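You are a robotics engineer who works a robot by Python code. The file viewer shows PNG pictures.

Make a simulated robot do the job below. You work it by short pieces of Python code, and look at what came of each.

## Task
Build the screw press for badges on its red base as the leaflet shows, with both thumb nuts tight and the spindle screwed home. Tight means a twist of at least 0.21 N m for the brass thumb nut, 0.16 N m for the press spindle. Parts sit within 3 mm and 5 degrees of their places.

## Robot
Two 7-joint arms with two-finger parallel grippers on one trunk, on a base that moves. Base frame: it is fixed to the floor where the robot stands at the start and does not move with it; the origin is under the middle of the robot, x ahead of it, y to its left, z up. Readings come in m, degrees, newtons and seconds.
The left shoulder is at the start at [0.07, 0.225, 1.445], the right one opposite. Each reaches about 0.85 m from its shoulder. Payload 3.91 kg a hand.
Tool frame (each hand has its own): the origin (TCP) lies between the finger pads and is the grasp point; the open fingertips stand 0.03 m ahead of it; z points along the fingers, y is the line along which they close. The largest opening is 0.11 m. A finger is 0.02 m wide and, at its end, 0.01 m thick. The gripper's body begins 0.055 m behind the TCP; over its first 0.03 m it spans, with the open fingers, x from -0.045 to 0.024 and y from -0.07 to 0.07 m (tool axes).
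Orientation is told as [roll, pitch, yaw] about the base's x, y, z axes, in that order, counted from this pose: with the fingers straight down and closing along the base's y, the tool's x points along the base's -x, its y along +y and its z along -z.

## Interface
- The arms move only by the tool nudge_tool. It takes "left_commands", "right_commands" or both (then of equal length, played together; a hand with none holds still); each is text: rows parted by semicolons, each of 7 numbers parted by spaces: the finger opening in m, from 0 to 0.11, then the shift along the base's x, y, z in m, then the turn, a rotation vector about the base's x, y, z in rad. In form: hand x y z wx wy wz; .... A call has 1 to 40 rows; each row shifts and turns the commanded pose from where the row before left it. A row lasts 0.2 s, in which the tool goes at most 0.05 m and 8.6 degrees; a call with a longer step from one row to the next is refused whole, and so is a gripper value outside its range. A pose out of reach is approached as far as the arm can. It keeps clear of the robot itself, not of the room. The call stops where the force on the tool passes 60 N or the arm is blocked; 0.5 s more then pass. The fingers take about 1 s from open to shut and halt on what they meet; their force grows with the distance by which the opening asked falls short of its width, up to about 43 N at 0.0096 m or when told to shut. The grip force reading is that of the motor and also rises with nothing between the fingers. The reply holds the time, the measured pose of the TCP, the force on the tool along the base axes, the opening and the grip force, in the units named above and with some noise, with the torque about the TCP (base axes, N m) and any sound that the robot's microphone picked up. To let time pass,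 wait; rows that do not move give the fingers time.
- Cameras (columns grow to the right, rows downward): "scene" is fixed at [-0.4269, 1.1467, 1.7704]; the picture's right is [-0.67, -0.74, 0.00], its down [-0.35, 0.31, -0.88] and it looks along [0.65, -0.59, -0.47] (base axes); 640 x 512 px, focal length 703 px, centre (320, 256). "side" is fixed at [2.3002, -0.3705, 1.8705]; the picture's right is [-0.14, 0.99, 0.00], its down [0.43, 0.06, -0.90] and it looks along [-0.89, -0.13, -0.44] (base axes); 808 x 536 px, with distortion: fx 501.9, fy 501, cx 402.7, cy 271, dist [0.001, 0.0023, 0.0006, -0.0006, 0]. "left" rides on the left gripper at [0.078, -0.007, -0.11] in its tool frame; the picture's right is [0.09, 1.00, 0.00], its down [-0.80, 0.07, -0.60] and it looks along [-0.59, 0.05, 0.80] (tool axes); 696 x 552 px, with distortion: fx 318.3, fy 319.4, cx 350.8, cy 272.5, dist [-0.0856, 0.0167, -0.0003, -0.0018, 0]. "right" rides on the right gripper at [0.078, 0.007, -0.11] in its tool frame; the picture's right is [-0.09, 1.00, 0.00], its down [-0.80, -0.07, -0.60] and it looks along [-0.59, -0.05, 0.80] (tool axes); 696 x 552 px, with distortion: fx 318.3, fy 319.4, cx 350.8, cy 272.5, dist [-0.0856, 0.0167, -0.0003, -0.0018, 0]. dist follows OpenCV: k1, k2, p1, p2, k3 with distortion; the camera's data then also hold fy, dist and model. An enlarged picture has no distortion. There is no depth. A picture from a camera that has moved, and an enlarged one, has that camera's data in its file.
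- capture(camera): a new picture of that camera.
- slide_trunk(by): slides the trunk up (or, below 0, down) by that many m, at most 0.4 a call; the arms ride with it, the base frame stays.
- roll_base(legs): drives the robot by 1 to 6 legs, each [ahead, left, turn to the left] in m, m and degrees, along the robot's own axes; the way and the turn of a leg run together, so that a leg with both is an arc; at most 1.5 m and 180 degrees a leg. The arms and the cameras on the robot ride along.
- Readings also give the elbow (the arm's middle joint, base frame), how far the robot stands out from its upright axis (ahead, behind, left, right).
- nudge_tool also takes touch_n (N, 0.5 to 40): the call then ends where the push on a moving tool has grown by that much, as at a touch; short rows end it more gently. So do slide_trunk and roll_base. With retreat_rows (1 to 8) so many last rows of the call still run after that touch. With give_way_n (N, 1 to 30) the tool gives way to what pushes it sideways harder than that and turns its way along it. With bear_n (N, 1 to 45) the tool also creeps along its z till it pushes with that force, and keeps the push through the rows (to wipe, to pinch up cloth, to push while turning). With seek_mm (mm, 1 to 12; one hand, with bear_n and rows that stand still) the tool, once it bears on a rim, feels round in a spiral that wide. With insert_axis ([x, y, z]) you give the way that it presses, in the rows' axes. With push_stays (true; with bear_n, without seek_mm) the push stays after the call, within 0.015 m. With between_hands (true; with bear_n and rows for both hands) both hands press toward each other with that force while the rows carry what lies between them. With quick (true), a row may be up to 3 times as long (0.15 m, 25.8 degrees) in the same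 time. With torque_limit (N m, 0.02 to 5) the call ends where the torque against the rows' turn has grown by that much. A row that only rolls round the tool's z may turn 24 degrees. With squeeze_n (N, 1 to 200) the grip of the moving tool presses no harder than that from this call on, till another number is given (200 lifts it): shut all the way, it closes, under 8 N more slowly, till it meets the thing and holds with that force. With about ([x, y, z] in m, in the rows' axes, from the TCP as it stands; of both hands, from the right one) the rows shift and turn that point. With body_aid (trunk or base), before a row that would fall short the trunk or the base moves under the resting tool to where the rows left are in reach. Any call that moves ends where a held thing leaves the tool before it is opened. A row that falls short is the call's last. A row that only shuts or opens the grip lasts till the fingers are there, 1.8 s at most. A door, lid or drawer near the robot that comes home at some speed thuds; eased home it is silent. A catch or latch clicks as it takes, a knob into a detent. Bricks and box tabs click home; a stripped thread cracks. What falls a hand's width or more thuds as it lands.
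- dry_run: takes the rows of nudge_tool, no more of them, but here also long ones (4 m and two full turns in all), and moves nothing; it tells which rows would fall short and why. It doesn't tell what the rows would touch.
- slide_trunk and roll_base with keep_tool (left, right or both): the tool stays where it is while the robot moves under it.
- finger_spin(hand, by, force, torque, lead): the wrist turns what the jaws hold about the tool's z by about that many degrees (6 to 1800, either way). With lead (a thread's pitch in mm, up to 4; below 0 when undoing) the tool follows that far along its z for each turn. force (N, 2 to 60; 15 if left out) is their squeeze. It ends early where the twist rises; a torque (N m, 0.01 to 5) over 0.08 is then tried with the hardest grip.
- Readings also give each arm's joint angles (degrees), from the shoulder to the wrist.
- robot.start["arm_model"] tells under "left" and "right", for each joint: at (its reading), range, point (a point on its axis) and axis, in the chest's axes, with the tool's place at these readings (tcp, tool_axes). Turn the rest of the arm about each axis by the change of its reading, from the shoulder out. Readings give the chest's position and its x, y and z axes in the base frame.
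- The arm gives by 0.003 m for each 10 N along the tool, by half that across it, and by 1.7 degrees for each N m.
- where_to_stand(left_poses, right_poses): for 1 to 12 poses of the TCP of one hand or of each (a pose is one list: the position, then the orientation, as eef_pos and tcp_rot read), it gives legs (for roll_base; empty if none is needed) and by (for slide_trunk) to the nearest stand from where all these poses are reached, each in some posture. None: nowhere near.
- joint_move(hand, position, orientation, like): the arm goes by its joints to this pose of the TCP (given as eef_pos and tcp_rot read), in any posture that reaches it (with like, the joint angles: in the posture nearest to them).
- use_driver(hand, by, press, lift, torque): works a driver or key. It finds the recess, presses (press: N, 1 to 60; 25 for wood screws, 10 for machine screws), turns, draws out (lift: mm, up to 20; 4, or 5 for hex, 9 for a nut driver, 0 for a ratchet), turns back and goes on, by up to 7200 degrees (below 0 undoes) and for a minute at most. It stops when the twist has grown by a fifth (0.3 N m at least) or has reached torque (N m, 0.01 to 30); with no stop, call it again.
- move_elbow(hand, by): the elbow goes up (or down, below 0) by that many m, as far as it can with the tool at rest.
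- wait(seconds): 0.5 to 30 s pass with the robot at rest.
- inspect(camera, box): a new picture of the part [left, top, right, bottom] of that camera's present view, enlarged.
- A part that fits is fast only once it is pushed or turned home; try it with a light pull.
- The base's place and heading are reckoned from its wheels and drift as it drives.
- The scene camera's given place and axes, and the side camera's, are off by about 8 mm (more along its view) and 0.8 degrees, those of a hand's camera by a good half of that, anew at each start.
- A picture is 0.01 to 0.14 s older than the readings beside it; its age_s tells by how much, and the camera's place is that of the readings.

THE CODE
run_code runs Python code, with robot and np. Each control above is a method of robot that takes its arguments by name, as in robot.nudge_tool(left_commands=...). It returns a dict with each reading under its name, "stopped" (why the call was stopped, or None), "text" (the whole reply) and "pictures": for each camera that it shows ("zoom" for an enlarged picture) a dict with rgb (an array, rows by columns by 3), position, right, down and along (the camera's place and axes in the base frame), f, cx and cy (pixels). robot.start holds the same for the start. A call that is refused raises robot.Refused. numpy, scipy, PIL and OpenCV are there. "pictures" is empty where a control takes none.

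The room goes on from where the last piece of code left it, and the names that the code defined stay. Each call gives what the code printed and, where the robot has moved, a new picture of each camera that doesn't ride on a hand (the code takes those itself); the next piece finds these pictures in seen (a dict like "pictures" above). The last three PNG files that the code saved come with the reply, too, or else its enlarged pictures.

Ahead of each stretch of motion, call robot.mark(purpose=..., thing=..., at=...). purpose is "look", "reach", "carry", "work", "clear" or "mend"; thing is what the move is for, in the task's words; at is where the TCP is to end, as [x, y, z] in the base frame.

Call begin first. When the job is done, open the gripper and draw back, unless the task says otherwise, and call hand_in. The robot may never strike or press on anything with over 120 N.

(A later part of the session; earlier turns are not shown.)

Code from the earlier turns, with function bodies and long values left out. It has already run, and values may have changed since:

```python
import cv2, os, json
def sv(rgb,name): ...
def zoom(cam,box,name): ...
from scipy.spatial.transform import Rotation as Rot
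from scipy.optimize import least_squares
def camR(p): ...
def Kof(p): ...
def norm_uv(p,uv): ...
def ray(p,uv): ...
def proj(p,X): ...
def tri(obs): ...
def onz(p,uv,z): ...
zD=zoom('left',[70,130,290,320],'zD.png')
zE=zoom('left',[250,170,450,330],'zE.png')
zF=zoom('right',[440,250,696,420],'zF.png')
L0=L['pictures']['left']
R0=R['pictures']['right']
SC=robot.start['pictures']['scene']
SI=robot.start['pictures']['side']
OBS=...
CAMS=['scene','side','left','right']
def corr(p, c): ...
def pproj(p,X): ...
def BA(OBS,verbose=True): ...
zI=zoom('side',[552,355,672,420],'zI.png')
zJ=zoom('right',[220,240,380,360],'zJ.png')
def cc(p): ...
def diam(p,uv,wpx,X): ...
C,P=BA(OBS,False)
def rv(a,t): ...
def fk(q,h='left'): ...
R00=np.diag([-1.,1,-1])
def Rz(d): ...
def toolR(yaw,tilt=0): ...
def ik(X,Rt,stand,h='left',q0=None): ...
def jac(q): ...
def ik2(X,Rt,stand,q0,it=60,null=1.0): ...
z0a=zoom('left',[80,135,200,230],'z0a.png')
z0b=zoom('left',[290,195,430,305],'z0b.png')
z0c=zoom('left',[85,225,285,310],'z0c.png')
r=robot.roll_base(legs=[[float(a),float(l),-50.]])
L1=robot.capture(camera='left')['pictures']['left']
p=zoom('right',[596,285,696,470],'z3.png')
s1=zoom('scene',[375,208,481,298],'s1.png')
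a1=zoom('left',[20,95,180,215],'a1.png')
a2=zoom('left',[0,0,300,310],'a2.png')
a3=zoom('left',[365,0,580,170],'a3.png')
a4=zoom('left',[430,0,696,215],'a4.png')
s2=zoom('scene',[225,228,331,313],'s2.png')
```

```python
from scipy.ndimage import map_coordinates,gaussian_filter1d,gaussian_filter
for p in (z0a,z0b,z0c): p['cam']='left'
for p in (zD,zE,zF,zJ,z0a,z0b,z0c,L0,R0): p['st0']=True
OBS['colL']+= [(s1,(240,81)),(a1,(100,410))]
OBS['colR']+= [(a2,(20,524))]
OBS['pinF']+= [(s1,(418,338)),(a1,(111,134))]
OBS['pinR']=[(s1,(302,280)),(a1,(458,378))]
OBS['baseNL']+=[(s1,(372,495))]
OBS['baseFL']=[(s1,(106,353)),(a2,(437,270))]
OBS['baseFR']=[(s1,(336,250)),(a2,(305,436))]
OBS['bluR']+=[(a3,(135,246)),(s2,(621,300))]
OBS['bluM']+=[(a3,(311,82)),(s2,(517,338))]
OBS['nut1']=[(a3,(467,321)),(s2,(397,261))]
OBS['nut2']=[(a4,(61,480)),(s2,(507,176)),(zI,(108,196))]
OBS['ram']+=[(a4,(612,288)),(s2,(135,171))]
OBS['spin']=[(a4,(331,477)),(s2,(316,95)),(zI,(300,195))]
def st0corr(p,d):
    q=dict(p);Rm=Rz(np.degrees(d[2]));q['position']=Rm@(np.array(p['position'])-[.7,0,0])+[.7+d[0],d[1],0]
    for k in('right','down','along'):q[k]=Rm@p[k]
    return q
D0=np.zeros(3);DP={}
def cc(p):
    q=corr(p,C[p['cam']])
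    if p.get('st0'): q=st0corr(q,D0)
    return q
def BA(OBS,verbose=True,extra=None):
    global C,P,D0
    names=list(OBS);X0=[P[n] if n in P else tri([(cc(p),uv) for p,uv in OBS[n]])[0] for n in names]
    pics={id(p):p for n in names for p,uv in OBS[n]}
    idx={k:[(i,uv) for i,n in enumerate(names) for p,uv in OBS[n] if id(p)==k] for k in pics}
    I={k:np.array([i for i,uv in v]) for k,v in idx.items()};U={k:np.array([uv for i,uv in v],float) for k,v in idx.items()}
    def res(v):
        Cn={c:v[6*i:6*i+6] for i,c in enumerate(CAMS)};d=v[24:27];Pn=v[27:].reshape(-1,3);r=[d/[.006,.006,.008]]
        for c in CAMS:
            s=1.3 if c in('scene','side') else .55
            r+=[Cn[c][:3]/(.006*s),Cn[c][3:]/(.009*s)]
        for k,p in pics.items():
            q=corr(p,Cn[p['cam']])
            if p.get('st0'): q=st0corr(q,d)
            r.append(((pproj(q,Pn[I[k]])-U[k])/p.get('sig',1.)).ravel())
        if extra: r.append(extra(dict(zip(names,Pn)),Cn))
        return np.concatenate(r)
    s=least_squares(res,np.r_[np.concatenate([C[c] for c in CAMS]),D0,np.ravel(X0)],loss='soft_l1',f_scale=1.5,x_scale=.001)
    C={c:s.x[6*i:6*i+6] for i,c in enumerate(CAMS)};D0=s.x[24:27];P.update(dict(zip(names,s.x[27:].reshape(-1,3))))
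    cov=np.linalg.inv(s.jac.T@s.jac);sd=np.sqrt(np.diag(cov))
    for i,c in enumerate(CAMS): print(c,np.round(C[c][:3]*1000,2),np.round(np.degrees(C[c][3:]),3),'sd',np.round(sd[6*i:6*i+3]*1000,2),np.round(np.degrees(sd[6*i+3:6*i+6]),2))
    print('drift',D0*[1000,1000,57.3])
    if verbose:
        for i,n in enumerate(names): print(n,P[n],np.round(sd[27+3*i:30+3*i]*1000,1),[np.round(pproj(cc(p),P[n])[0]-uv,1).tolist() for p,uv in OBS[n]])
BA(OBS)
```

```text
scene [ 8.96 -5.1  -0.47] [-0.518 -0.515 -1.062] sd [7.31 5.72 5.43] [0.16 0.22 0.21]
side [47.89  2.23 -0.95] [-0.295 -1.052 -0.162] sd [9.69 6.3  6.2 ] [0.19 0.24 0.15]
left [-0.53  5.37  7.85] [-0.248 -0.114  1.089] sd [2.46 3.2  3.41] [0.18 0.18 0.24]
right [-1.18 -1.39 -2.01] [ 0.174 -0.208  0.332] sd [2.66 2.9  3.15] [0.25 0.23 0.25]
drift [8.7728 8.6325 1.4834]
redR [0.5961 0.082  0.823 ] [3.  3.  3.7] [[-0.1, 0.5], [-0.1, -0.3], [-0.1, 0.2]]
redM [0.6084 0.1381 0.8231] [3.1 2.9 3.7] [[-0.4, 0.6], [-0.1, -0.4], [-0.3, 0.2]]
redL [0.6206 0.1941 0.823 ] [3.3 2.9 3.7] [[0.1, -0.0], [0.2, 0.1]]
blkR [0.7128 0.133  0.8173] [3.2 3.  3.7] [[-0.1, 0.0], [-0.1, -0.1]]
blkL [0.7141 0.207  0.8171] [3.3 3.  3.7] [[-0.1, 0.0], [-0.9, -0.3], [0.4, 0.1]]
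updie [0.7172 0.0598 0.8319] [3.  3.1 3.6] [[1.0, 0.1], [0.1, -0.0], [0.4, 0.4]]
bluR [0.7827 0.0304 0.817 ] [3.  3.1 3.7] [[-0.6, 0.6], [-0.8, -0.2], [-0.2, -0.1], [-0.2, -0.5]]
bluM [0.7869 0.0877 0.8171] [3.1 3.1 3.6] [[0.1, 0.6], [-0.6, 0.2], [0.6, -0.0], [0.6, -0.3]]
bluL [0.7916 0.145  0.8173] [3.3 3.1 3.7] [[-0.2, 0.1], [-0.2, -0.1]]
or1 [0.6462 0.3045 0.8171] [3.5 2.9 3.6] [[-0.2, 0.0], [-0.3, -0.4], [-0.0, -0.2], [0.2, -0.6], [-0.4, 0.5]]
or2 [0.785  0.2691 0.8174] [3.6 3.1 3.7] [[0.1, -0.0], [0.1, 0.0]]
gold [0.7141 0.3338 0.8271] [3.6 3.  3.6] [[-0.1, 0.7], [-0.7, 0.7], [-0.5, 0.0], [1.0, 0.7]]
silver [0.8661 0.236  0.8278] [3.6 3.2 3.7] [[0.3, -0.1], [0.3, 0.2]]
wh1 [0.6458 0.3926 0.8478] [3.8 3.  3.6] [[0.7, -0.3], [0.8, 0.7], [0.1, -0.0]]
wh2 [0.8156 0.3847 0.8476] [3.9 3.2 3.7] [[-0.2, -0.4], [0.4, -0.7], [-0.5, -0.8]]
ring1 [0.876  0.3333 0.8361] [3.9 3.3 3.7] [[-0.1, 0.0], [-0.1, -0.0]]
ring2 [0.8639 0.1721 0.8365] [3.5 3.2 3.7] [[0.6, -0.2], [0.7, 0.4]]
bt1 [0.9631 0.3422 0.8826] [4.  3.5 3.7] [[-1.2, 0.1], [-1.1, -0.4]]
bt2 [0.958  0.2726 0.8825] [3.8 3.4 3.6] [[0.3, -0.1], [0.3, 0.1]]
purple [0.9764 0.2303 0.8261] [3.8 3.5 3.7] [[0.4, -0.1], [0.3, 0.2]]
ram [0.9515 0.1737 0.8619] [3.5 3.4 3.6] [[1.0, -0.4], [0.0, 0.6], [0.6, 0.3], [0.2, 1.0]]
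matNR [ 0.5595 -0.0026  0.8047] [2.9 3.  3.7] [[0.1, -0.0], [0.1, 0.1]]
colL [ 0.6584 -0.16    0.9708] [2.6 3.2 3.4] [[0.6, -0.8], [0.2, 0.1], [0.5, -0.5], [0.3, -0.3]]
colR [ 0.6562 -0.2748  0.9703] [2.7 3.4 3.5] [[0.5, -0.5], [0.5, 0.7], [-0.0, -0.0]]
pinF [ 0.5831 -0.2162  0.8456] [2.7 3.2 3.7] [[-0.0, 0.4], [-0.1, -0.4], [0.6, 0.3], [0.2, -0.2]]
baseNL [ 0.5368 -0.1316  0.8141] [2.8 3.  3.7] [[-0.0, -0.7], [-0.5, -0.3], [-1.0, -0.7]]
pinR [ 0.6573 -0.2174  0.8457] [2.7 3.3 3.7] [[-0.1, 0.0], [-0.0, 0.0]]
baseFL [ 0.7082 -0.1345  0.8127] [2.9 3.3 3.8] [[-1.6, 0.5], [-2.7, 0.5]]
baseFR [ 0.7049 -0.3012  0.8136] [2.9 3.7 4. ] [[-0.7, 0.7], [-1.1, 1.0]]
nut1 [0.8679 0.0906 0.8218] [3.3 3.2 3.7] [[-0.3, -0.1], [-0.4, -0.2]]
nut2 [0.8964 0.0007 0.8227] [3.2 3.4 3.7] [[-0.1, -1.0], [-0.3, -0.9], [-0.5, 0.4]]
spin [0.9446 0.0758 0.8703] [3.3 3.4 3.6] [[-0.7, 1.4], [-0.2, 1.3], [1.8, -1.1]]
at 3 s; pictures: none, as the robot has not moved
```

```python
for n in OBS:
    for p,uv in OBS[n]:
        if p['cam'] in('scene','side'): p['st0']=True
SC['st0']=SI['st0']=True
C={c:np.zeros(6) for c in CAMS}
import inspect as _i
def BA(OBS,verbose=True,extra=None):
    global C,P,D0
    names=list(OBS);X0=[P[n] if n in P else tri([(cc(p),uv) for p,uv in OBS[n]])[0] for n in names]
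    pics={id(p):p for n in names for p,uv in OBS[n]}
    idx={k:[(i,uv) for i,n in enumerate(names) for p,uv in OBS[n] if id(p)==k] for k in pics}
    I={k:np.array([i for i,uv in v]) for k,v in idx.items()};U={k:np.array([uv for i,uv in v],float) for k,v in idx.items()}
    def res(v):
        Cn={c:v[6*i:6*i+6] for i,c in enumerate(CAMS)};d=v[24:27];Pn=v[27:].reshape(-1,3);r=[d/[.02,.02,.03]]
        for c in CAMS:
            s=1 if c in('scene','side') else .55
            r+=[Cn[c][:3]/(.006*s),Cn[c][3:]/(.009*s)]
        for k,p in pics.items():
            q=corr(p,Cn[p['cam']])
            if p.get('st0'): q=st0corr(q,d)
            e=((pproj(q,Pn[I[k]])-U[k])/p.get('sig',1.)).ravel()
            r.append(e/(1+(e/2)**2)**.25)
        if extra: r.append(extra(dict(zip(names,Pn)),Cn))
        return np.concatenate(r)
    s=least_squares(res,np.r_[np.concatenate([C[c] for c in CAMS]),D0,np.ravel(X0)],x_scale=.001)
    C={c:s.x[6*i:6*i+6] for i,c in enumerate(CAMS)};D0=s.x[24:27];P.update(dict(zip(names,s.x[27:].reshape(-1,3))))
    cov=np.linalg.inv(s.jac.T@s.jac);sd=np.sqrt(np.diag(cov))
    for i,c in enumerate(CAMS): print(c,np.round(C[c][:3]*1000,2),np.round(np.degrees(C[c][3:]),3),'sd',np.round(sd[6*i:6*i+3]*1000,2),np.round(np.degrees(sd[6*i+3:6*i+6]),2))
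    print('drift',D0*[1000,1000,57.3],'cost',s.cost)
    if verbose:
        for i,n in enumerate(names): print(n,P[n],np.round(sd[27+3*i:30+3*i]*1000,1),[np.round(pproj(cc(p),P[n])[0]-uv,1).tolist() for p,uv in OBS[n]])
BA(OBS)
t1=zoom('left',[190,180,290,280],'t1.png');t2=zoom('left',[430,195,530,295],'t2.png');t3=zoom('side',[520,255,620,330],'t3.png')
```

```text
scene [-2.77 -0.02 -8.25] [-0.335  0.201 -0.554] sd [4.18 4.27 4.12] [0.13 0.13 0.14]
side [8.55 1.16 5.49] [-0.08  -0.111  0.236] sd [4.72 4.81 4.98] [0.15 0.12 0.12]
left [-1.71  3.32  5.41] [-0.247  0.305  0.459] sd [2.27 2.29 2.23] [0.16 0.15 0.15]
right [-3.51 -0.85 -3.41] [ 0.123 -0.157 -0.083] sd [2.44 2.45 2.37] [0.22 0.18 0.14]
drift [2.6758 9.9663 1.9214] cost 31.361153066009848
redR [0.5902 0.0811 0.8221] [2.4 2.5 2.6] [[-0.2, -0.2], [-0.3, -0.1], [0.1, -0.1]]
redM [0.6014 0.1378 0.8222] [2.5 2.5 2.6] [[-0.4, 0.1], [-0.3, -0.2], [-0.0, -0.1]]
redL [0.6124 0.1946 0.8219] [2.6 2.5 2.6] [[0.1, -0.0], [0.1, 0.1]]
blkR [0.7067 0.1345 0.8162] [2.5 2.4 2.6] [[-0.1, 0.0], [-0.1, -0.1]]
blkL [0.7065 0.2091 0.816 ] [2.6 2.4 2.6] [[-0.3, 0.2], [-0.7, -0.4], [0.2, 0.2]]
updie [0.7127 0.061  0.8309] [2.4 2.4 2.6] [[0.6, 0.0], [0.2, 0.1], [0.1, 0.2]]
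bluR [0.7793 0.0322 0.816 ] [2.3 2.3 2.6] [[-0.7, 0.5], [-0.8, 0.0], [-0.4, -0.2], [-0.4, -0.6]]
bluM [0.7828 0.0899 0.816 ] [2.4 2.3 2.6] [[-0.2, 0.4], [-0.6, 0.5], [0.1, -0.2], [0.1, -0.6]]
bluL [0.7861 0.1477 0.8162] [2.5 2.4 2.6] [[-0.2, 0.1], [-0.2, -0.1]]
or1 [0.6363 0.3059 0.8159] [2.7 2.5 2.6] [[-0.2, 0.1], [-0.3, -0.3], [-0.3, -0.3], [0.2, -0.3], [-0.3, 0.2]]
or2 [0.7773 0.2723 0.8161] [2.7 2.5 2.6] [[0.0, -0.0], [0.0, 0.0]]
gold [0.7041 0.3366 0.8258] [2.8 2.5 2.6] [[-0.3, 1.3], [-0.7, 0.4], [-0.9, 0.2], [1.6, 0.4]]
silver [0.8598 0.2402 0.8266] [2.7 2.5 2.6] [[0.3, -0.1], [0.3, 0.2]]
wh1 [0.634  0.3945 0.8466] [3.  2.6 2.6] [[0.7, 0.0], [0.4, 0.3], [0.1, 0.2]]
wh2 [0.8059 0.3891 0.8463] [2.9 2.6 2.6] [[-0.3, -0.2], [0.3, -0.9], [-0.6, -0.5]]
ring1 [0.8681 0.3382 0.8349] [2.8 2.6 2.6] [[-0.1, 0.0], [-0.1, -0.0]]
ring2 [0.8587 0.1759 0.8354] [2.6 2.4 2.6] [[0.6, -0.2], [0.6, 0.4]]
bt1 [0.9561 0.3484 0.8815] [2.9 2.6 2.6] [[-1.1, 0.1], [-1.0, -0.3]]
bt2 [0.9521 0.2782 0.8815] [2.8 2.5 2.6] [[0.3, -0.1], [0.3, 0.1]]
purple [0.9714 0.2361 0.825 ] [2.7 2.5 2.7] [[0.6, -0.1], [0.5, 0.2]]
ram [0.9474 0.1787 0.8609] [2.5 2.4 2.6] [[1.1, -0.4], [-0.0, 0.7], [0.7, 0.3], [0.3, 1.0]]
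matNR [ 0.5544 -0.004   0.8038] [2.4 2.4 2.7] [[0.2, -0.1], [0.3, 0.2]]
colL [ 0.657  -0.1611  0.9705] [2.2 2.3 2.4] [[0.5, -0.7], [-0.0, -0.0], [0.3, -0.4], [0.2, -0.3]]
colR [ 0.6564 -0.2763  0.9703] [2.2 2.4 2.5] [[0.8, -0.3], [0.6, 0.1], [0.3, 0.0]]
pinF [ 0.582  -0.2184  0.8448] [2.3 2.3 2.6] [[0.1, 0.4], [0.2, -0.1], [0.9, 0.5], [0.1, 0.0]]
baseNL [ 0.5336 -0.1339  0.8133] [2.3 2.3 2.7] [[-0.3, -0.5], [0.2, -0.1], [-0.7, -0.6]]
pinR [ 0.6568 -0.2182  0.8453] [2.3 2.3 2.7] [[0.1, -0.1], [0.0, -0.0]]
baseFL [ 0.7066 -0.1344  0.8121] [2.4 2.3 2.7] [[-1.2, 0.4], [-2.9, 0.5]]
baseFR [ 0.7058 -0.3011  0.8137] [2.4 2.6 2.9] [[-0.6, 0.6], [-0.9, 0.8]]
nut1 [0.8644 0.0939 0.8207] [2.4 2.3 2.6] [[-0.3, -0.1], [-0.4, -0.2]]
nut2 [0.8944 0.004  0.8217] [2.4 2.3 2.6] [[0.4, -0.8], [0.1, -0.5], [-0.8, 0.3]]
spin [0.9419 0.0802 0.8693] [2.4 2.3 2.5] [[-0.5, 1.5], [-0.1, 1.8], [1.5, -1.0]]
at 3 s; pictures: t1.png, t2.png, t3.png
```

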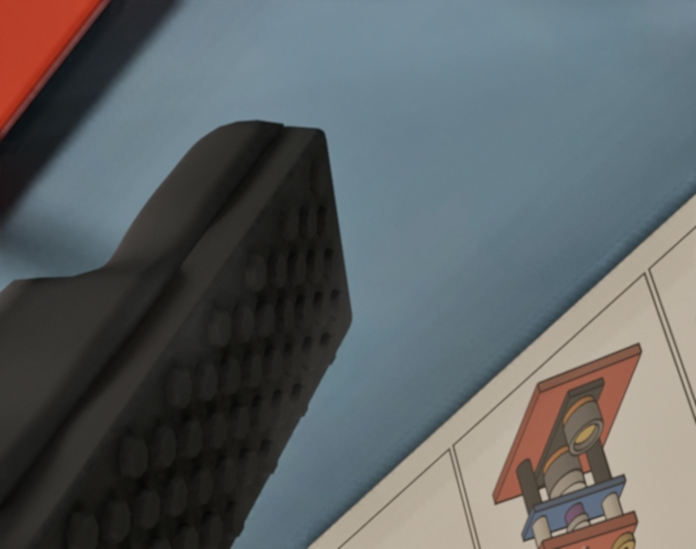

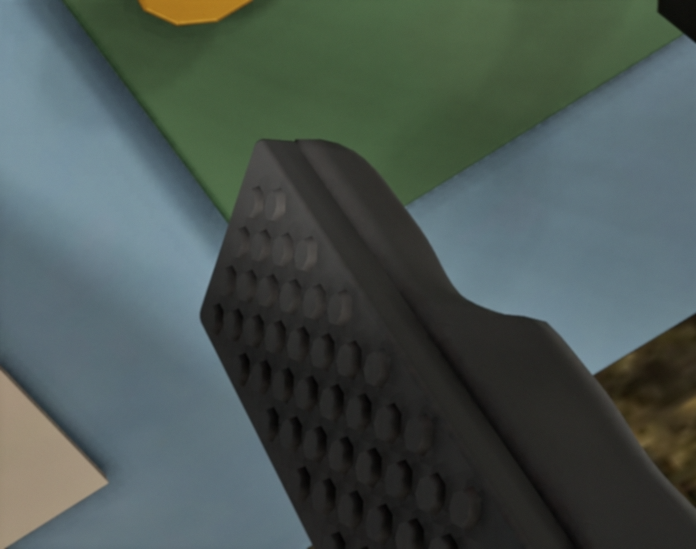

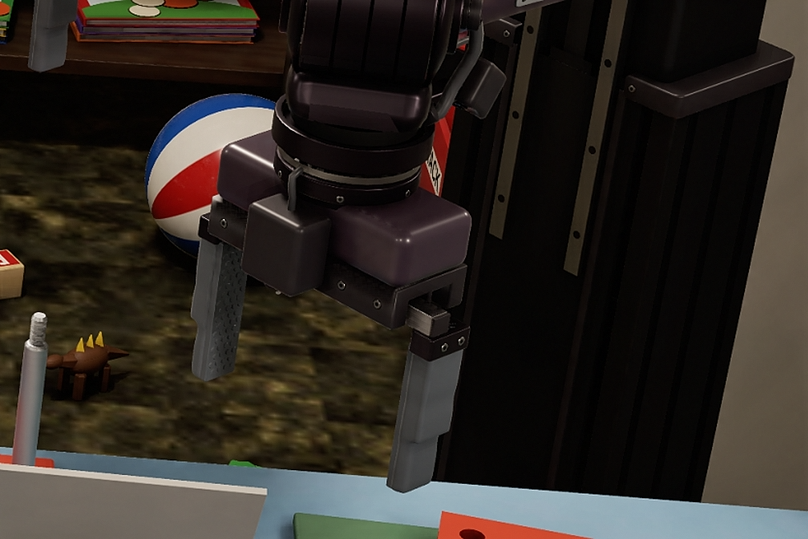

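```python
ST={'r':r}
def upd(r):
    if 'left_eef_pos' in r: ST['r']=r
    return r
def tcp(): return np.array(ST['r']['left_eef_pos'],float)
def rotof(rpy): return Rot.from_euler('xyz',rpy,degrees=True).as_matrix()@R00
def trot(): return rotof(ST['r']['left_tcp_rot'])
def brief(r):
    print('t',r['time_s'],'pos',r['left_eef_pos'],'rot',r['left_tcp_rot'],'F',r['left_ft_force'],'T',r['left_ft_torque'],'w',r['left_width'],'gf',r['left_finger_force'],'q',r['left_joint angles'],'chest z',r['chest position'][2],'stop',r['stopped'])
    known=('time_s','left_','right_','trunk travel','robot x','stands out','chest ')
    ex=[s for s in r['text'].split('\n') if not s.startswith(known)]
    if ex: print('  >>',' | '.join(ex))
def polyline(pts,rad):
    pts=[np.array(p,float) for p in pts];out=[pts[0]];marks=[0]
    for i in range(1,len(pts)-1):
        a,b,c=pts[i-1:i+2];l1=np.linalg.norm(b-a);l2=np.linalg.norm(c-b);rr=rad[i-1] if np.ndim(rad) else rad
        r1=min(rr,l1*(.5 if i>1 else .8));r2=min(rr,l2*(.5 if i<len(pts)-2 else .8))
        p0=b+(a-b)/l1*r1;p2=b+(c-b)/l2*r2
        out+=list(np.linspace(out[-1],p0,30)[1:]);marks.append(len(out)+10)
        out+=[(1-t)**2*p0+2*t*(1-t)*b+t*t*p2 for t in np.linspace(0,1,21)[1:]]
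    out+=list(np.linspace(out[-1],pts[-1],30)[1:]);marks.append(len(out)-1)
    return np.array(out),marks
def plan(pts,R1=None,w=None,w0=None,rad=.04,v=.042,om=7.5,rspan=None,wspan=(0,.7),start=None,R0=None,nmin=1):
    p0=tcp() if start is None else start;R0=trot() if R0 is None else R0
    if R1 is None: R1=R0
    X,mk=polyline([p0]+list(pts),rad);s=np.r_[0,np.cumsum(np.linalg.norm(np.diff(X,axis=0),axis=1)+1e-9)]
    rvec=Rot.from_matrix(R1@R0.T).as_rotvec();ang=np.degrees(np.linalg.norm(rvec))
    s0,s1=(0,s[-1]) if rspan is None else (s[mk[rspan[0]]],s[mk[rspan[1]]])
    f=np.clip((s-s0)/(s1-s0),0,1)
    cost=np.r_[0,np.cumsum(np.maximum(np.diff(s)/v,np.diff(f)*ang/om))];T=cost[-1]
    N=max(nmin,int(np.ceil(T+(1.7 if T>1 else .7*T))))
    wt=np.ones(N)
    if N>=5: wt[[0,1,-2,-1]]=[.45,.85,.7,.3]
    elif N>=2: wt[[0,-1]]=[.8,.55]
    u=np.r_[0,np.cumsum(wt)]/wt.sum()*T
    Xs=np.stack([np.interp(u,cost,X[:,k]) for k in range(3)],1);fs=np.interp(u,cost,f)
    if w0 is None: w0=ST.get('w',.11)
    if w is None: w=w0
    rows=[]
    for i in range(N):
        k=np.clip(((i+1)/N-wspan[0])/(wspan[1]-wspan[0]),0,1)
        rows.append([w if k>0 else w0,*(Xs[i+1]-Xs[i]),*(rvec*(fs[i+1]-fs[i]))])
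    return rows
def txt(rows): return '; '.join(' '.join('%.5f'%x for x in r) for r in rows)
def run(rows,**kw):
    r=upd(robot.nudge_tool(left_commands=txt(rows),**kw));ST['w']=rows[-1][0];brief(r);return r
def dry(rows): print(robot.dry_run(left_commands=txt(rows))['text'])
def snap(name=None):
    r=upd(robot.capture(camera='left'));p=r['pictures']['left'];p['cam']='left';p['tcp']=tcp();p['trot']=trot()
    if name: sv(p['rgb'],name)
    return p
def zl(box,name=None):
    p=robot.inspect(camera='left',box=[int(round(b)) for b in box])['pictures']['zoom'];p['cam']='left';p['tcp']=tcp();p['trot']=trot()
    if name: sv(p['rgb'],name)
    return p
cs=(P['blkR']+P['blkL'])/2
tgt=[cs[0],cs[1]+.016,1.02]
rows=plan([tgt],toolR(-90),w=.078);print(len(rows));dry(rows)
robot.mark(purpose='reach',thing='black slide plate',at=[float(tgt[0]),float(tgt[1]),.838])
r=run(rows);print(tgt)
L2=snap('l2.png')
```

```text
8
every row is in reach
t 5.4 pos [0.7065, 0.1878, 1.0207] rot [-0.2, -0.2, -89.8] F [0.6, -0.4, -0.3] T [0.0, -0.02, 0.0] w 0.078 gf 0.0 q [-13.4, -1.8, 29.2, 115.7, 22.1, -104.2, -91.7] chest z 1.4436 stop None
  >> left joints allow a turn about the tool's z of: [100.0, -50.0]
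[np.float64(0.7066076144521782), np.float64(0.1877577735874224), 1.02]
at 5 s; pictures: scene, side, l2.png
```

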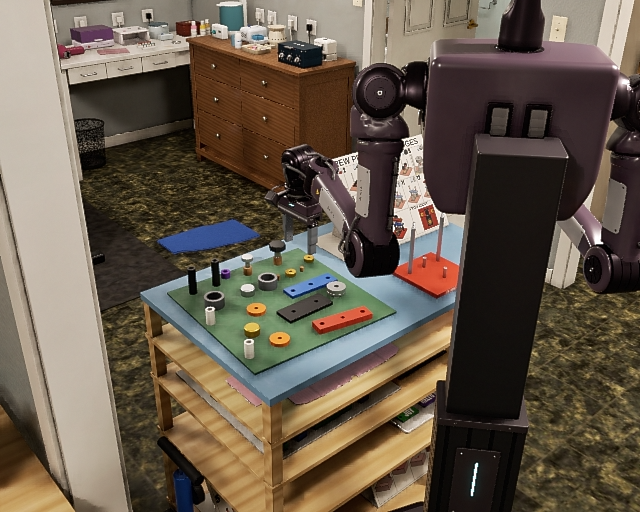

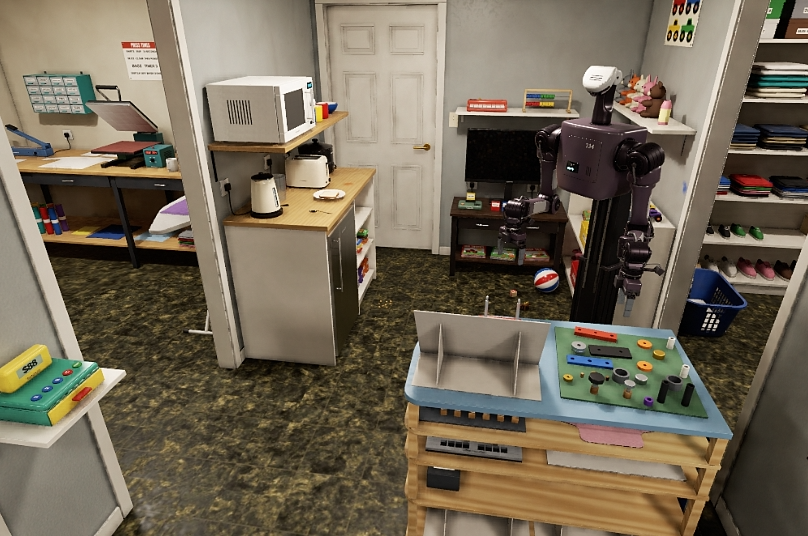

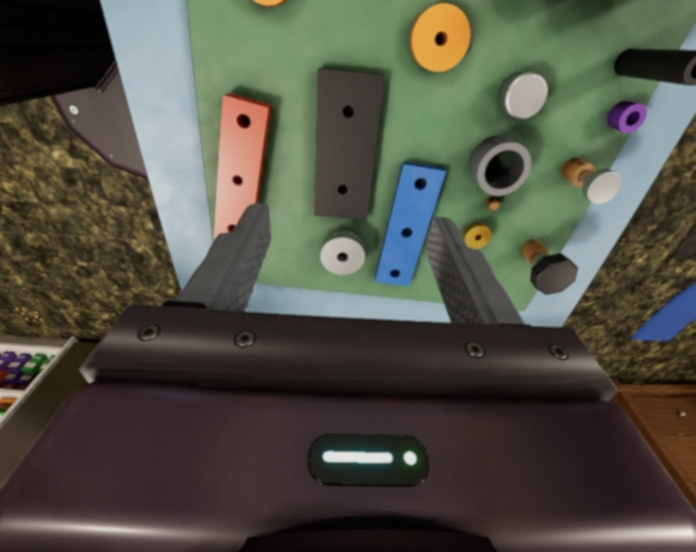

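```python
def edgepts(p,X,r0,dr,n=120,ang=(0,360),sign=0):
    q=cc(p);img=p['rgb'].astype(float);H,W=img.shape[:2]
    th=np.radians(np.linspace(ang[0],ang[1],n,endpoint=False));m=61;rs=np.linspace(r0-dr,r0+dr,m)
    G=np.array(X)+np.stack([np.outer(np.cos(th),rs),np.outer(np.sin(th),rs),np.zeros((n,m))],-1)
    uv=pproj(q,G.reshape(-1,3)).reshape(n,m,2)
    ok=((uv[...,0]>1)&(uv[...,0]<W-2)&(uv[...,1]>1)&(uv[...,1]<H-2)).all(1)
    S=np.stack([map_coordinates(img[...,k],[uv[...,1],uv[...,0]],order=1,mode='nearest') for k in range(3)],-1)
    step=np.median(np.linalg.norm(np.diff(uv,axis=1),axis=2))
    g=gaussian_filter1d(S,max(.8,.8/step),axis=1,order=1,mode='nearest')
    a=np.linalg.norm(g,axis=2)
    if sign: a=a*(sign*g.sum(2)>0)
    pts=[];ws=[]
    for i in np.where(ok)[0]:
        j=np.argmax(a[i,1:-1])+1;d=a[i,j-1]-2*a[i,j]+a[i,j+1];o=.5*(a[i,j-1]-a[i,j+1])/d if d<0 else 0
        rr=rs[j]+np.clip(o,-1,1)*(rs[1]-rs[0]);pts.append([X[0]+rr*np.cos(th[i]),X[1]+rr*np.sin(th[i])]);ws.append(a[i,j])
    return np.array(pts),np.array(ws)
rng=np.random.default_rng(0)
def circ_ransac(pts,r0,tol,fixr=False,rtol=.2):
    best=(0,None)
    for _ in range(250):
        a=pts[rng.choice(len(pts),3,replace=False)];A=np.c_[2*a,np.ones(3)]
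        try: s=np.linalg.solve(A,(a**2).sum(1))
        except: continue
        r=np.sqrt(max(s[2]+s[0]**2+s[1]**2,0))
        if abs(r-r0)>rtol*r0: continue
        k=(np.abs(np.linalg.norm(pts-s[:2],axis=1)-r)<tol).sum()
        if k>best[0]: best=(k,np.r_[s[:2],r])
    v=best[1] if best[1] is not None else np.r_[pts.mean(0),r0]
    for _ in range(3):
        inl=np.abs(np.linalg.norm(pts-v[:2],axis=1)-v[2])<tol
        if inl.sum()<4: break
        v=least_squares(lambda v:np.r_[np.linalg.norm(pts[inl]-v[:2],axis=1)-v[2],(v[2]-r0)*(100 if fixr else 0)]*1000,v,x_scale=.001).x
    return v,inl
def fitc(p,X,r0,dr=.003,ang=(0,360),sign=0,fixr=False,rtol=.2,draw=None):
    X=np.array(X,float);r=r0
    for d in (dr,min(dr,.0015),min(dr,.0008)):
        pts,ws=edgepts(p,X,r,min(d,r*.9),ang=ang,sign=sign)
        if len(pts)<12: return None
        v,inl=circ_ransac(pts-X[:2],r0,max(.00012,d/10),fixr,rtol);X=np.r_[X[:2]+v[:2],X[2]];r=v[2]
    q=cc(p);uv=pproj(q,X)[0]
    if draw is not None:
        for u,k in zip(pproj(q,np.c_[pts,np.full(len(pts),X[2])]),inl): cv2.circle(draw,(int(round(u[0])),int(round(u[1]))),1,(0,255,0) if k else (255,0,255),-1)
        cv2.drawMarker(draw,(int(round(uv[0])),int(round(uv[1]))),(0,255,255),0,8)
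    return dict(X=X,r=r,uv=tuple(uv),inl=inl.mean(),n=len(pts))
def zat(X,r,p=None,minw=116):
    p=p or snap();th=np.linspace(0,6.28,24);uv=pproj(cc(p),np.array(X)+r*np.c_[np.cos(th),np.sin(th),0*th])
    c=(uv.min(0)+uv.max(0))/2;e=uv.max(0)-uv.min(0);w=max(minw,e[0],e[1]*696/549);h=w*549/696
    x0=np.clip(c[0]-w/2,0,696-w);y0=np.clip(c[1]-h/2,0,552-h)
    return zl([x0,y0,x0+w,y0+h])
def sheet(ims,name,cols=4,s=300):
    t=[cv2.resize(i,(s,int(s*i.shape[0]/i.shape[1])),interpolation=cv2.INTER_AREA) for i in ims];h=max(i.shape[0] for i in t)
    rows=(len(t)+cols-1)//cols;o=np.zeros((rows*h,min(cols,len(t))*s,3),np.uint8)
    for k,i in enumerate(t): o[k//cols*h:k//cols*h+i.shape[0],k%cols*s:k%cols*s+s]=i
    sv(o,name)
def crop(im,uv,rp):
    rp=int(max(rp,25));im=cv2.copyMakeBorder(im,rp+400,rp+400,rp+400,rp+400,0);u,v=int(uv[0])+400,int(uv[1])+400;return im[v:v+2*rp,u:u+2*rp]
def meas(feats,p=None,name='m.png',add=True,pics=None,cols=4):
    ims=[];out={}
    if pics is None: p=p or snap()
    for k,f in enumerate(feats):
        n,r0=f[:2];kw=dict(f[2]) if len(f)>2 else {};X=kw.pop('X',P.get(n))
        z=zat(X,r0*1.3+.004,p) if pics is None else pics[k]
        im=z['rgb'].copy();o=fitc(z,X,r0,draw=im,**kw)
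        if o is None: print(n,'not seen');continue
        o['pic']=z;out[n]=o;print(n,o['X'],'d',np.round((o['X']-X)[:2]*1000,2),'D %.2f'%(o['r']*2000),'inl %.2f n %d'%(o['inl'],o['n']))
        q=cc(z);c=crop(im,o['uv'],1.7*r0*q['f']/((o['X']-q['position'])@q['along'])).copy();c=cv2.resize(c,(300,300));cv2.putText(c,n,(4,16),0,.6,(255,255,255),2);ims.append(c)
        if add and o['inl']>.4: OBS.setdefault(n,[]).append((z,o['uv']))
    if ims: sheet(ims,name,cols)
    return out
m2=meas([('blkR',.0052),('blkL',.0052),('redL',.0065),('redM',.0055),('bluR',.0065),('bluM',.0065),('bluL',.0065),('updie',.006),('or2',.024),('ring2',.026),('purple',.013),('ram',.016),('nut1',.004)],L2)
```

```text
blkR [0.7048 0.1319 0.8162] d [-1.84 -2.59] D 10.94 inl 0.91 n 120
blkL [0.7045 0.2067 0.816 ] d [-2.07 -2.36] D 11.01 inl 1.00 n 120
redL [0.6106 0.1924 0.8219] d [-1.76 -2.25] D 13.00 inl 1.00 n 120
redM [0.5992 0.1356 0.8222] d [-2.25 -2.22] D 11.00 inl 1.00 n 120
bluR [0.7772 0.0296 0.816 ] d [-2.11 -2.61] D 13.13 inl 0.94 n 120
bluM [0.7807 0.0876 0.816 ] d [-2.14 -2.35] D 13.18 inl 0.97 n 120
bluL [0.7839 0.1455 0.8162] d [-2.14 -2.13] D 13.19 inl 1.00 n 120
updie [0.7104 0.0584 0.8309] d [-2.31 -2.59] D 13.31 inl 1.00 n 120
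or2 [0.7753 0.2706 0.8161] d [-1.93 -1.69] D 47.91 inl 1.00 n 120
ring2 [0.8564 0.1744 0.8354] d [-2.33 -1.46] D 51.69 inl 0.98 n 120
purple [0.9694 0.2344 0.825 ] d [-2.01 -1.66] D 25.88 inl 1.00 n 120
ram [0.9456 0.1771 0.8609] d [-1.78 -1.66] D 31.34 inl 0.70 n 120
nut1 [0.8623 0.0918 0.8207] d [-2.04 -2.13] D 8.54 inl 0.90 n 120
at 5 s; pictures: m.png
```

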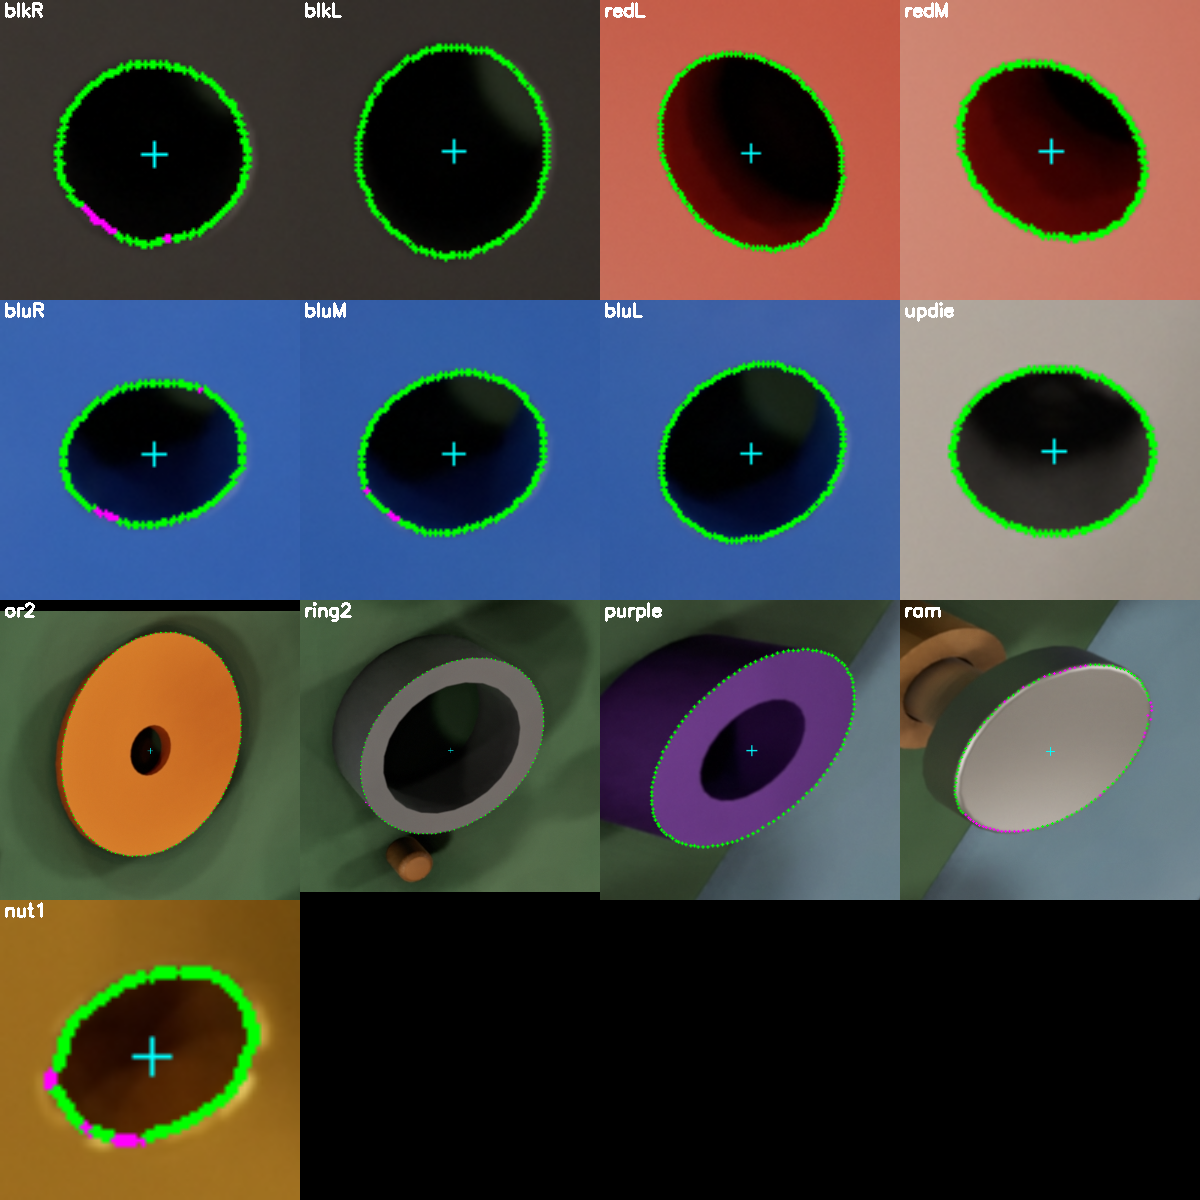

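```python
RAD=dict(blkR=.0055,blkL=.0055,redL=.0065,redM=.0055,redR=.0065,bluR=.0066,bluM=.0066,bluL=.0066,updie=.0066,or1=.024,or2=.024,ring1=.026,ring2=.026,purple=.013,nut1=.0042,nut2=.0042,wh1=.011,wh2=.011,bt1=.011,bt2=.011)
for n,r0 in RAD.items():
    new=[]
    for p,uv in OBS[n]:
        X=onz(cc(p),uv,P[n][2]);o=fitc(p,X,r0,dr=.0015,rtol=.07)
        if o and o['inl']>.55 and np.hypot(*(np.array(o['uv'])-uv))<2.5: uv=o['uv']
        new.append((p,uv))
    OBS[n]=new
# nominal camera pose in the tool frame
for p in (L2,):
    print(p['trot'].T@(p['position']-p['tcp']),p['trot'].T@camR(p))
CT=np.array([.078,-.0068,-.11]);CR=Rz(-5)@rv([0,1,0],-np.radians(36.45))@np.array([[0,-1,0],[1,0,0],[0,0,1.]]);print(CR)
def intool(p): 
    q=dict(p);q['position']=CT;q['right'],q['down'],q['along']=CR.T;q.pop('st0',None);return q
FING=[(t1,(324,129),(1,-1)),(t1,(352,319),(-1,-1)),(t2,(260,140),(1,1)),(t2,(200,317),(-1,1))]
BA(OBS,False)
for p,uv,s in FING: print(onz(corr(intool(p),C['left']),uv,.03)*1000)
robot.mark(purpose='reach',thing='black slide plate',at=[.7055,.187,.838])
r=upd(robot.slide_trunk(by=-.105));brief(r)
L3=snap('l3.png')
m3=meas([('blkR',.0055),('blkL',.0055),('redL',.0065),('redM',.0055),('bluM',.0066),('bluL',.0066),('updie',.0066),('or2',.024),('ring2',.026),('nut1',.0042)],L3)
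```

```text
[ 0.0776 -0.005  -0.1103] [[ 0.0892 -0.801  -0.592 ]
 [ 0.9959  0.0723  0.0523]
 [ 0.0009 -0.5943  0.8043]]
[[ 0.0872 -0.8013 -0.5919]
 [ 0.9962  0.0701  0.0518]
 [ 0.     -0.5941  0.8044]]
scene [ 1.02 -1.86 -8.61] [-0.423  0.163 -0.659] sd [3.33 3.62 2.87] [0.11 0.12 0.1 ]
side [10.33  2.79  9.22] [ 0.001 -0.157  0.199] sd [4.25 4.32 4.35] [0.12 0.11 0.1 ]
left [-1.9   1.2   3.84] [-0.089  0.253  0.362] sd [1.08 1.57 1.83] [0.11 0.12 0.12]
right [-4.82 -2.59 -5.24] [ 0.171 -0.09  -0.153] sd [2.04 2.2  2.07] [0.22 0.17 0.12]
drift [ 2.9176 12.2087  1.9022] cost 30.043937565915027
[  9.131  -56.1211  30.    ]
[ -9.6817 -56.0548  30.    ]
[ 9.3769 54.1293 30.    ]
[-9.6212 54.0499 30.    ]
t 7.3 pos [0.7074, 0.1887, 0.9162] rot [-0.3, -0.2, -89.9] F [0.3, -0.3, -0.2] T [0.01, 0.0, 0.01] w 0.078 gf 0.0 q [-13.5, -1.5, 28.9, 115.5, 23.1, -104.1, -92.4] chest z 1.3395 stop None
blkR [0.7038 0.1351 0.8163] d [-0.1  -0.35] D 10.80 inl 0.84 n 120
blkL [0.7035 0.2096 0.8161] d [ 0.03 -0.53] D 11.02 inl 0.93 n 120
redL [0.6099 0.1955 0.8224] d [ 0.12 -0.28] D 13.02 inl 1.00 n 120
redM [0.5985 0.139  0.8226] d [ 0.07 -0.15] D 11.02 inl 1.00 n 120
bluM [0.7791 0.0911 0.8162] d [-0.48 -0.39] D 13.12 inl 0.90 n 120
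bluL [0.7807 0.1464 0.8163] d [-2.18 -2.82] D 11.39 inl 0.29 n 120
updie [0.7066 0.0622 0.8316] d [-2.93 -0.52] D 12.50 inl 0.26 n 120
or2 [0.7741 0.2733 0.8164] d [-0.1  -0.74] D 47.72 inl 1.00 n 94
ring2 [0.8547 0.1774 0.8349] d [-0.72 -0.52] D 51.42 inl 1.00 n 120
nut1 [0.8606 0.0951 0.8208] d [-0.37 -0.65] D 8.19 inl 0.78 n 120
at 7 s; pictures: scene, side, l3.png, m.png
```

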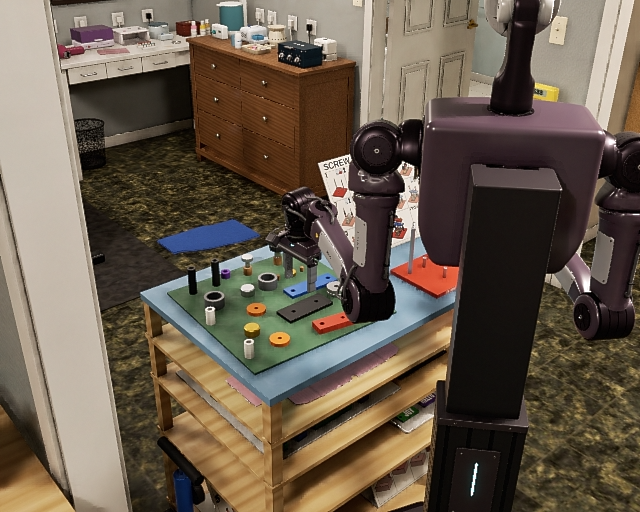

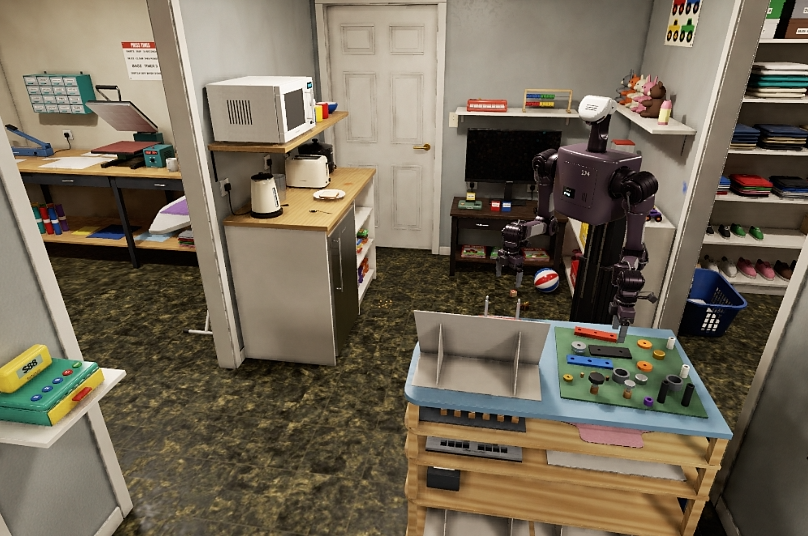

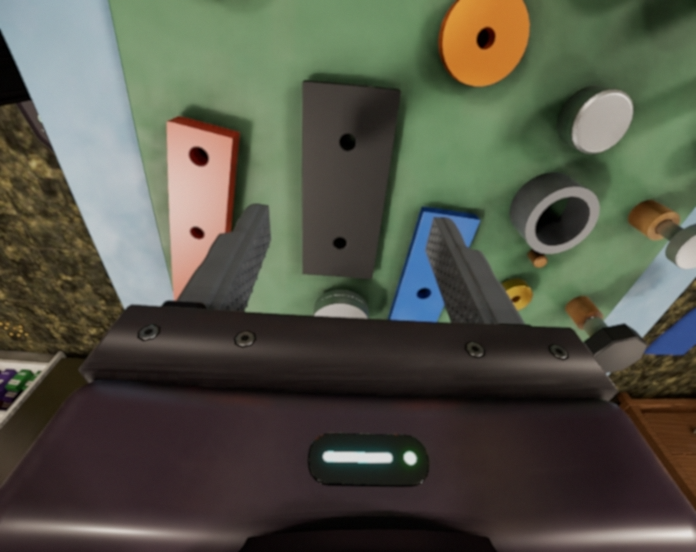

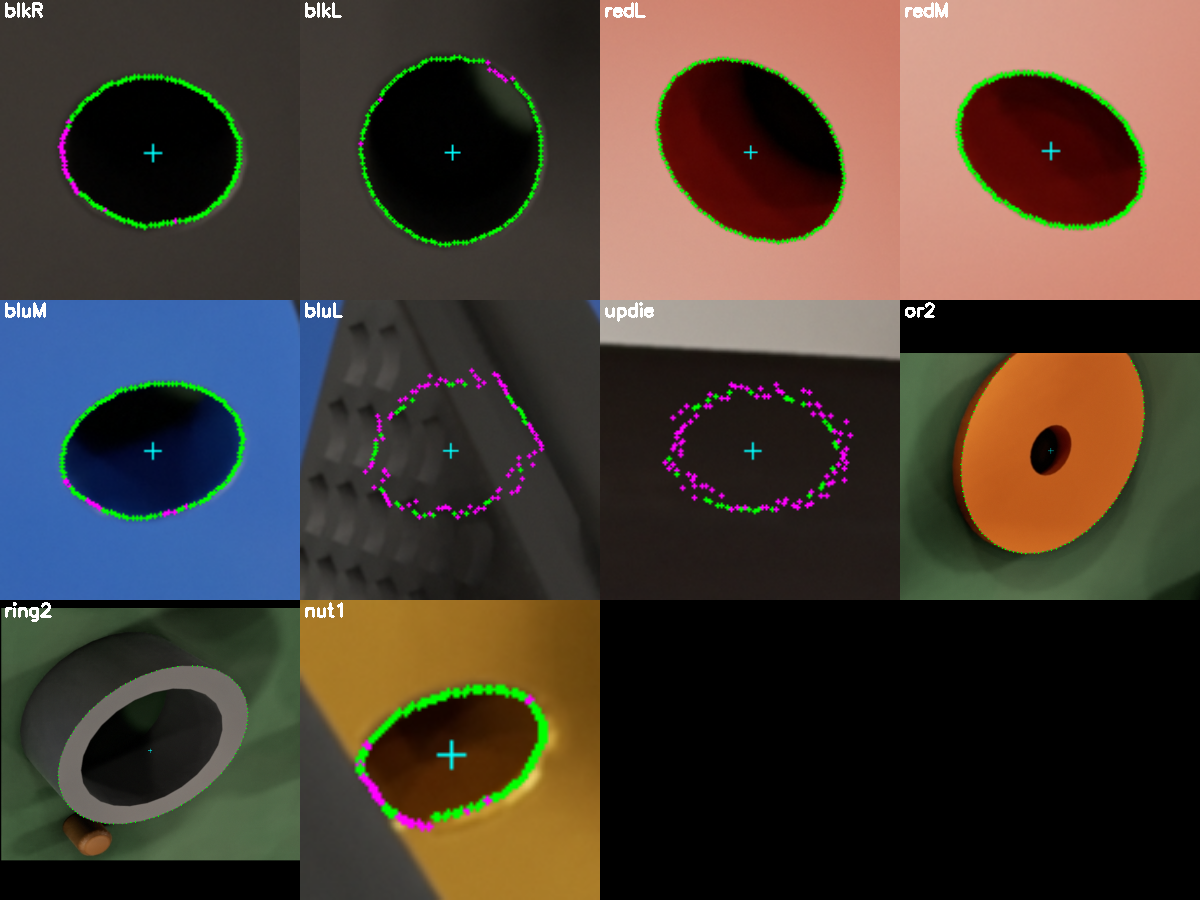

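```python
def campose2tool(p):
    Rt=camR(p)@CR.T;return np.array(p['position'])-Rt@CT,Rt
for p,t in ((L0,[0.5406, 0.3194, 1.0239]),(L1,[0.7843, -0.0425, 1.0247]),(L2,L2['tcp']),(L3,L3['tcp'])):
    X,Rt=campose2tool(p);print(X,t,(X-t)*1000,Rot.from_matrix(Rt@R00.T).as_euler('xyz',degrees=True))
for i in range(3):
    p=snap();print(p['position'],p['tcp'],ST['r']['time_s'])
def fext(Pn,Cn):
    r=[]
    E=np.array([onz(corr(intool(p),Cn['left']),uv,.03) for p,uv,s in FING])*1000
    return np.array([E[:,0].mean()/.3,E[:,1].mean()/.2,(E[2:,1].mean()-E[:2,1].mean()-110.1)/.4,(E[2:,0].mean()-E[:2,0].mean())/.2])
BA(OBS,True,fext)
for p,uv,s in FING: print(onz(corr(intool(p),C['left']),uv,.03)*1000)
```

```text
[0.5412 0.3199 1.0243] [0.5406, 0.3194, 1.0239] [0.6191 0.5204 0.4098] [-0.0442 -0.0126 -0.0001]
[ 0.786  -0.0417  1.0252] [0.7843, -0.0425, 1.0247] [1.7159 0.7984 0.5123] [ -0.046    0.1332 -48.4205]
[0.7084 0.1874 1.021 ] [0.7065 0.1878 1.0207] [ 1.8587 -0.3762  0.2605] [ -0.2514  -0.2137 -89.6788]
[0.7083 0.1874 0.9164] [0.7074 0.1887 0.9162] [ 0.9143 -1.2579  0.2133] [ -0.2432  -0.2509 -89.7917]
[0.7017 0.2659 1.0261] [0.7074 0.1887 0.9162] 7.3
[0.7017 0.2659 1.0261] [0.7074 0.1887 0.9162] 7.3
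[0.7017 0.2659 1.0261] [0.7074 0.1887 0.9162] 7.3
scene [-1.12  0.31 -7.07] [-0.348  0.212 -0.67 ] sd [2.96 3.16 1.69] [0.1  0.1  0.08]
side [11.5   2.04 10.54] [ 0.005 -0.148  0.28 ] sd [3.35 3.66 2.32] [0.11 0.1  0.09]
left [-0.67  0.39  3.33] [-0.316  0.149  0.3  ] sd [0.26 0.27 0.5 ] [0.04 0.05 0.05]
right [-3.88 -1.89 -4.97] [ 0.173 -0.113 -0.162] sd [1.62 1.67 1.42] [0.21 0.17 0.1 ]
drift [ 3.0248 11.716   1.9328] cost 43.26487465475458
redR [0.5877 0.0824 0.823 ] [0.6 0.7 0.8] [[0.4, -0.5], [-0.3, -0.1], [0.4, -0.1]]
redM [0.599  0.1389 0.8228] [0.3 0.5 0.6] [[0.4, -0.1], [-0.4, -0.0], [0.3, -0.2], [0.7, -0.6], [-0.4, 0.4]]
redL [0.6104 0.1956 0.8224] [0.3 0.4 0.7] [[0.1, 0.3], [-0.2, 0.4], [1.1, -0.4], [-0.6, 0.3]]
blkR [0.7045 0.1352 0.8166] [0.2 0.5 0.7] [[0.3, -0.4], [-0.3, 0.2], [0.3, -0.3], [-0.2, 0.1]]
blkL [0.7042 0.2099 0.8165] [0.2 0.4 0.7] [[-0.1, -0.4], [-0.1, 0.3], [0.1, 0.1], [0.8, 0.5], [-0.6, -0.3]]
updie [0.7101 0.0625 0.8323] [0.3 0.5 0.7] [[0.4, -0.9], [-0.3, -0.2], [0.5, -0.3], [0.1, -0.0]]
bluR [0.7766 0.0339 0.8171] [0.3 0.4 0.6] [[0.3, -0.6], [-0.2, 0.0], [-0.6, -0.0], [-0.1, -0.9], [0.1, -0.8]]
bluM [0.78   0.0914 0.8168] [0.2 0.3 0.5] [[0.4, -0.3], [-0.4, 0.3], [-0.9, -0.5], [0.1, -0.5], [-0.4, -0.4], [0.9, 0.0]]
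bluL [0.7834 0.1491 0.8167] [0.3 0.4 0.8] [[0.1, -0.4], [-0.2, 0.2], [-0.0, -0.1]]
or1 [0.6333 0.3072 0.8166] [0.6 0.5 0.7] [[-0.1, 0.1], [-0.1, 0.1], [0.0, -0.2], [-0.1, -0.1], [-0.1, 0.2]]
or2 [0.7747 0.2737 0.8165] [0.3 0.3 0.7] [[-0.1, -0.3], [-0.2, 0.5], [-0.3, 1.1], [0.2, -1.3]]
gold [0.7011 0.3379 0.8262] [0.6 0.5 0.7] [[-0.6, 1.3], [-0.4, 0.0], [-1.1, 0.3], [1.0, 0.2]]
silver [0.8568 0.2415 0.8268] [0.8 0.6 0.8] [[0.3, -0.1], [0.3, 0.2]]
wh1 [0.6313 0.3958 0.8463] [0.7 0.5 0.8] [[-0.3, 0.3], [0.2, -0.5], [-0.3, 0.0]]
wh2 [0.8023 0.3906 0.8467] [0.8 0.6 0.8] [[-0.6, -0.0], [0.0, -1.1], [-0.6, -0.3]]
ring1 [0.8647 0.3397 0.8344] [0.8 0.6 0.8] [[0.0, -0.0], [0.0, 0.0]]
ring2 [0.8557 0.1777 0.8348] [0.4 0.3 0.7] [[0.2, 1.3], [-0.4, 0.1], [-1.9, 0.3], [1.4, -0.1]]
bt1 [0.9526 0.3499 0.8812] [0.9 0.6 0.8] [[-0.0, 0.0], [-0.0, -0.0]]
bt2 [0.9492 0.2805 0.8814] [0.9 0.6 0.8] [[-0.1, 0.0], [-0.1, -0.1]]
purple [0.9683 0.2379 0.8246] [0.5 0.3 0.7] [[0.5, -0.1], [-0.4, 0.2], [0.1, -0.2]]
ram [0.9444 0.1807 0.8609] [0.3 0.3 0.6] [[0.4, -0.4], [0.7, 0.9], [2.0, 0.6], [-0.6, 1.0], [-0.6, 0.4]]
matNR [ 0.5521 -0.0025  0.8048] [0.8 0.9 0.9] [[0.1, -0.1], [0.2, 0.2]]
colL [ 0.6548 -0.1587  0.9711] [0.4 0.6 0.6] [[0.1, -0.1], [0.3, 0.3], [-0.1, 0.2], [-0.1, 0.1]]
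colR [ 0.6543 -0.2739  0.9712] [0.6 0.8 0.7] [[0.8, -0.3], [0.6, -0.0], [0.4, -0.0]]
pinF [ 0.5798 -0.2163  0.846 ] [0.5 0.7 0.7] [[0.1, 0.4], [0.3, -0.2], [0.8, 0.7], [0.1, 0.1]]
baseNL [ 0.5314 -0.132   0.8145] [0.7 0.7 0.8] [[-0.3, -0.5], [0.2, -0.2], [-0.8, -0.4]]
pinR [ 0.6545 -0.2161  0.8463] [0.5 0.7 0.9] [[-0.2, 0.1], [-0.1, 0.1]]
baseFL [ 0.704  -0.1324  0.8131] [0.7 0.8 1. ] [[-1.2, 0.4], [-3.5, 0.5]]
baseFR [ 0.7035 -0.299   0.8148] [0.8 1.3 1.2] [[-0.6, 0.6], [-0.9, 0.8]]
nut1 [0.8612 0.0956 0.8214] [0.2 0.3 0.5] [[-0.4, -0.0], [-0.3, -0.6], [-1.1, 0.1], [0.7, -0.3]]
nut2 [0.8916 0.0061 0.8221] [0.5 0.4 0.7] [[0.8, -0.2], [0.5, -0.1], [-0.4, 0.2]]
spin [0.9387 0.0822 0.8696] [0.5 0.4 0.7] [[-0.7, 1.6], [-0.3, 2.0], [2.2, -1.3]]
[  9.4888 -55.338   30.    ]
[ -9.4104 -55.3028  30.    ]
[ 9.8037 55.0494 30.    ]
[-9.2547 55.0016 30.    ]
at 7 s; pictures: none, as the robot has not moved
```

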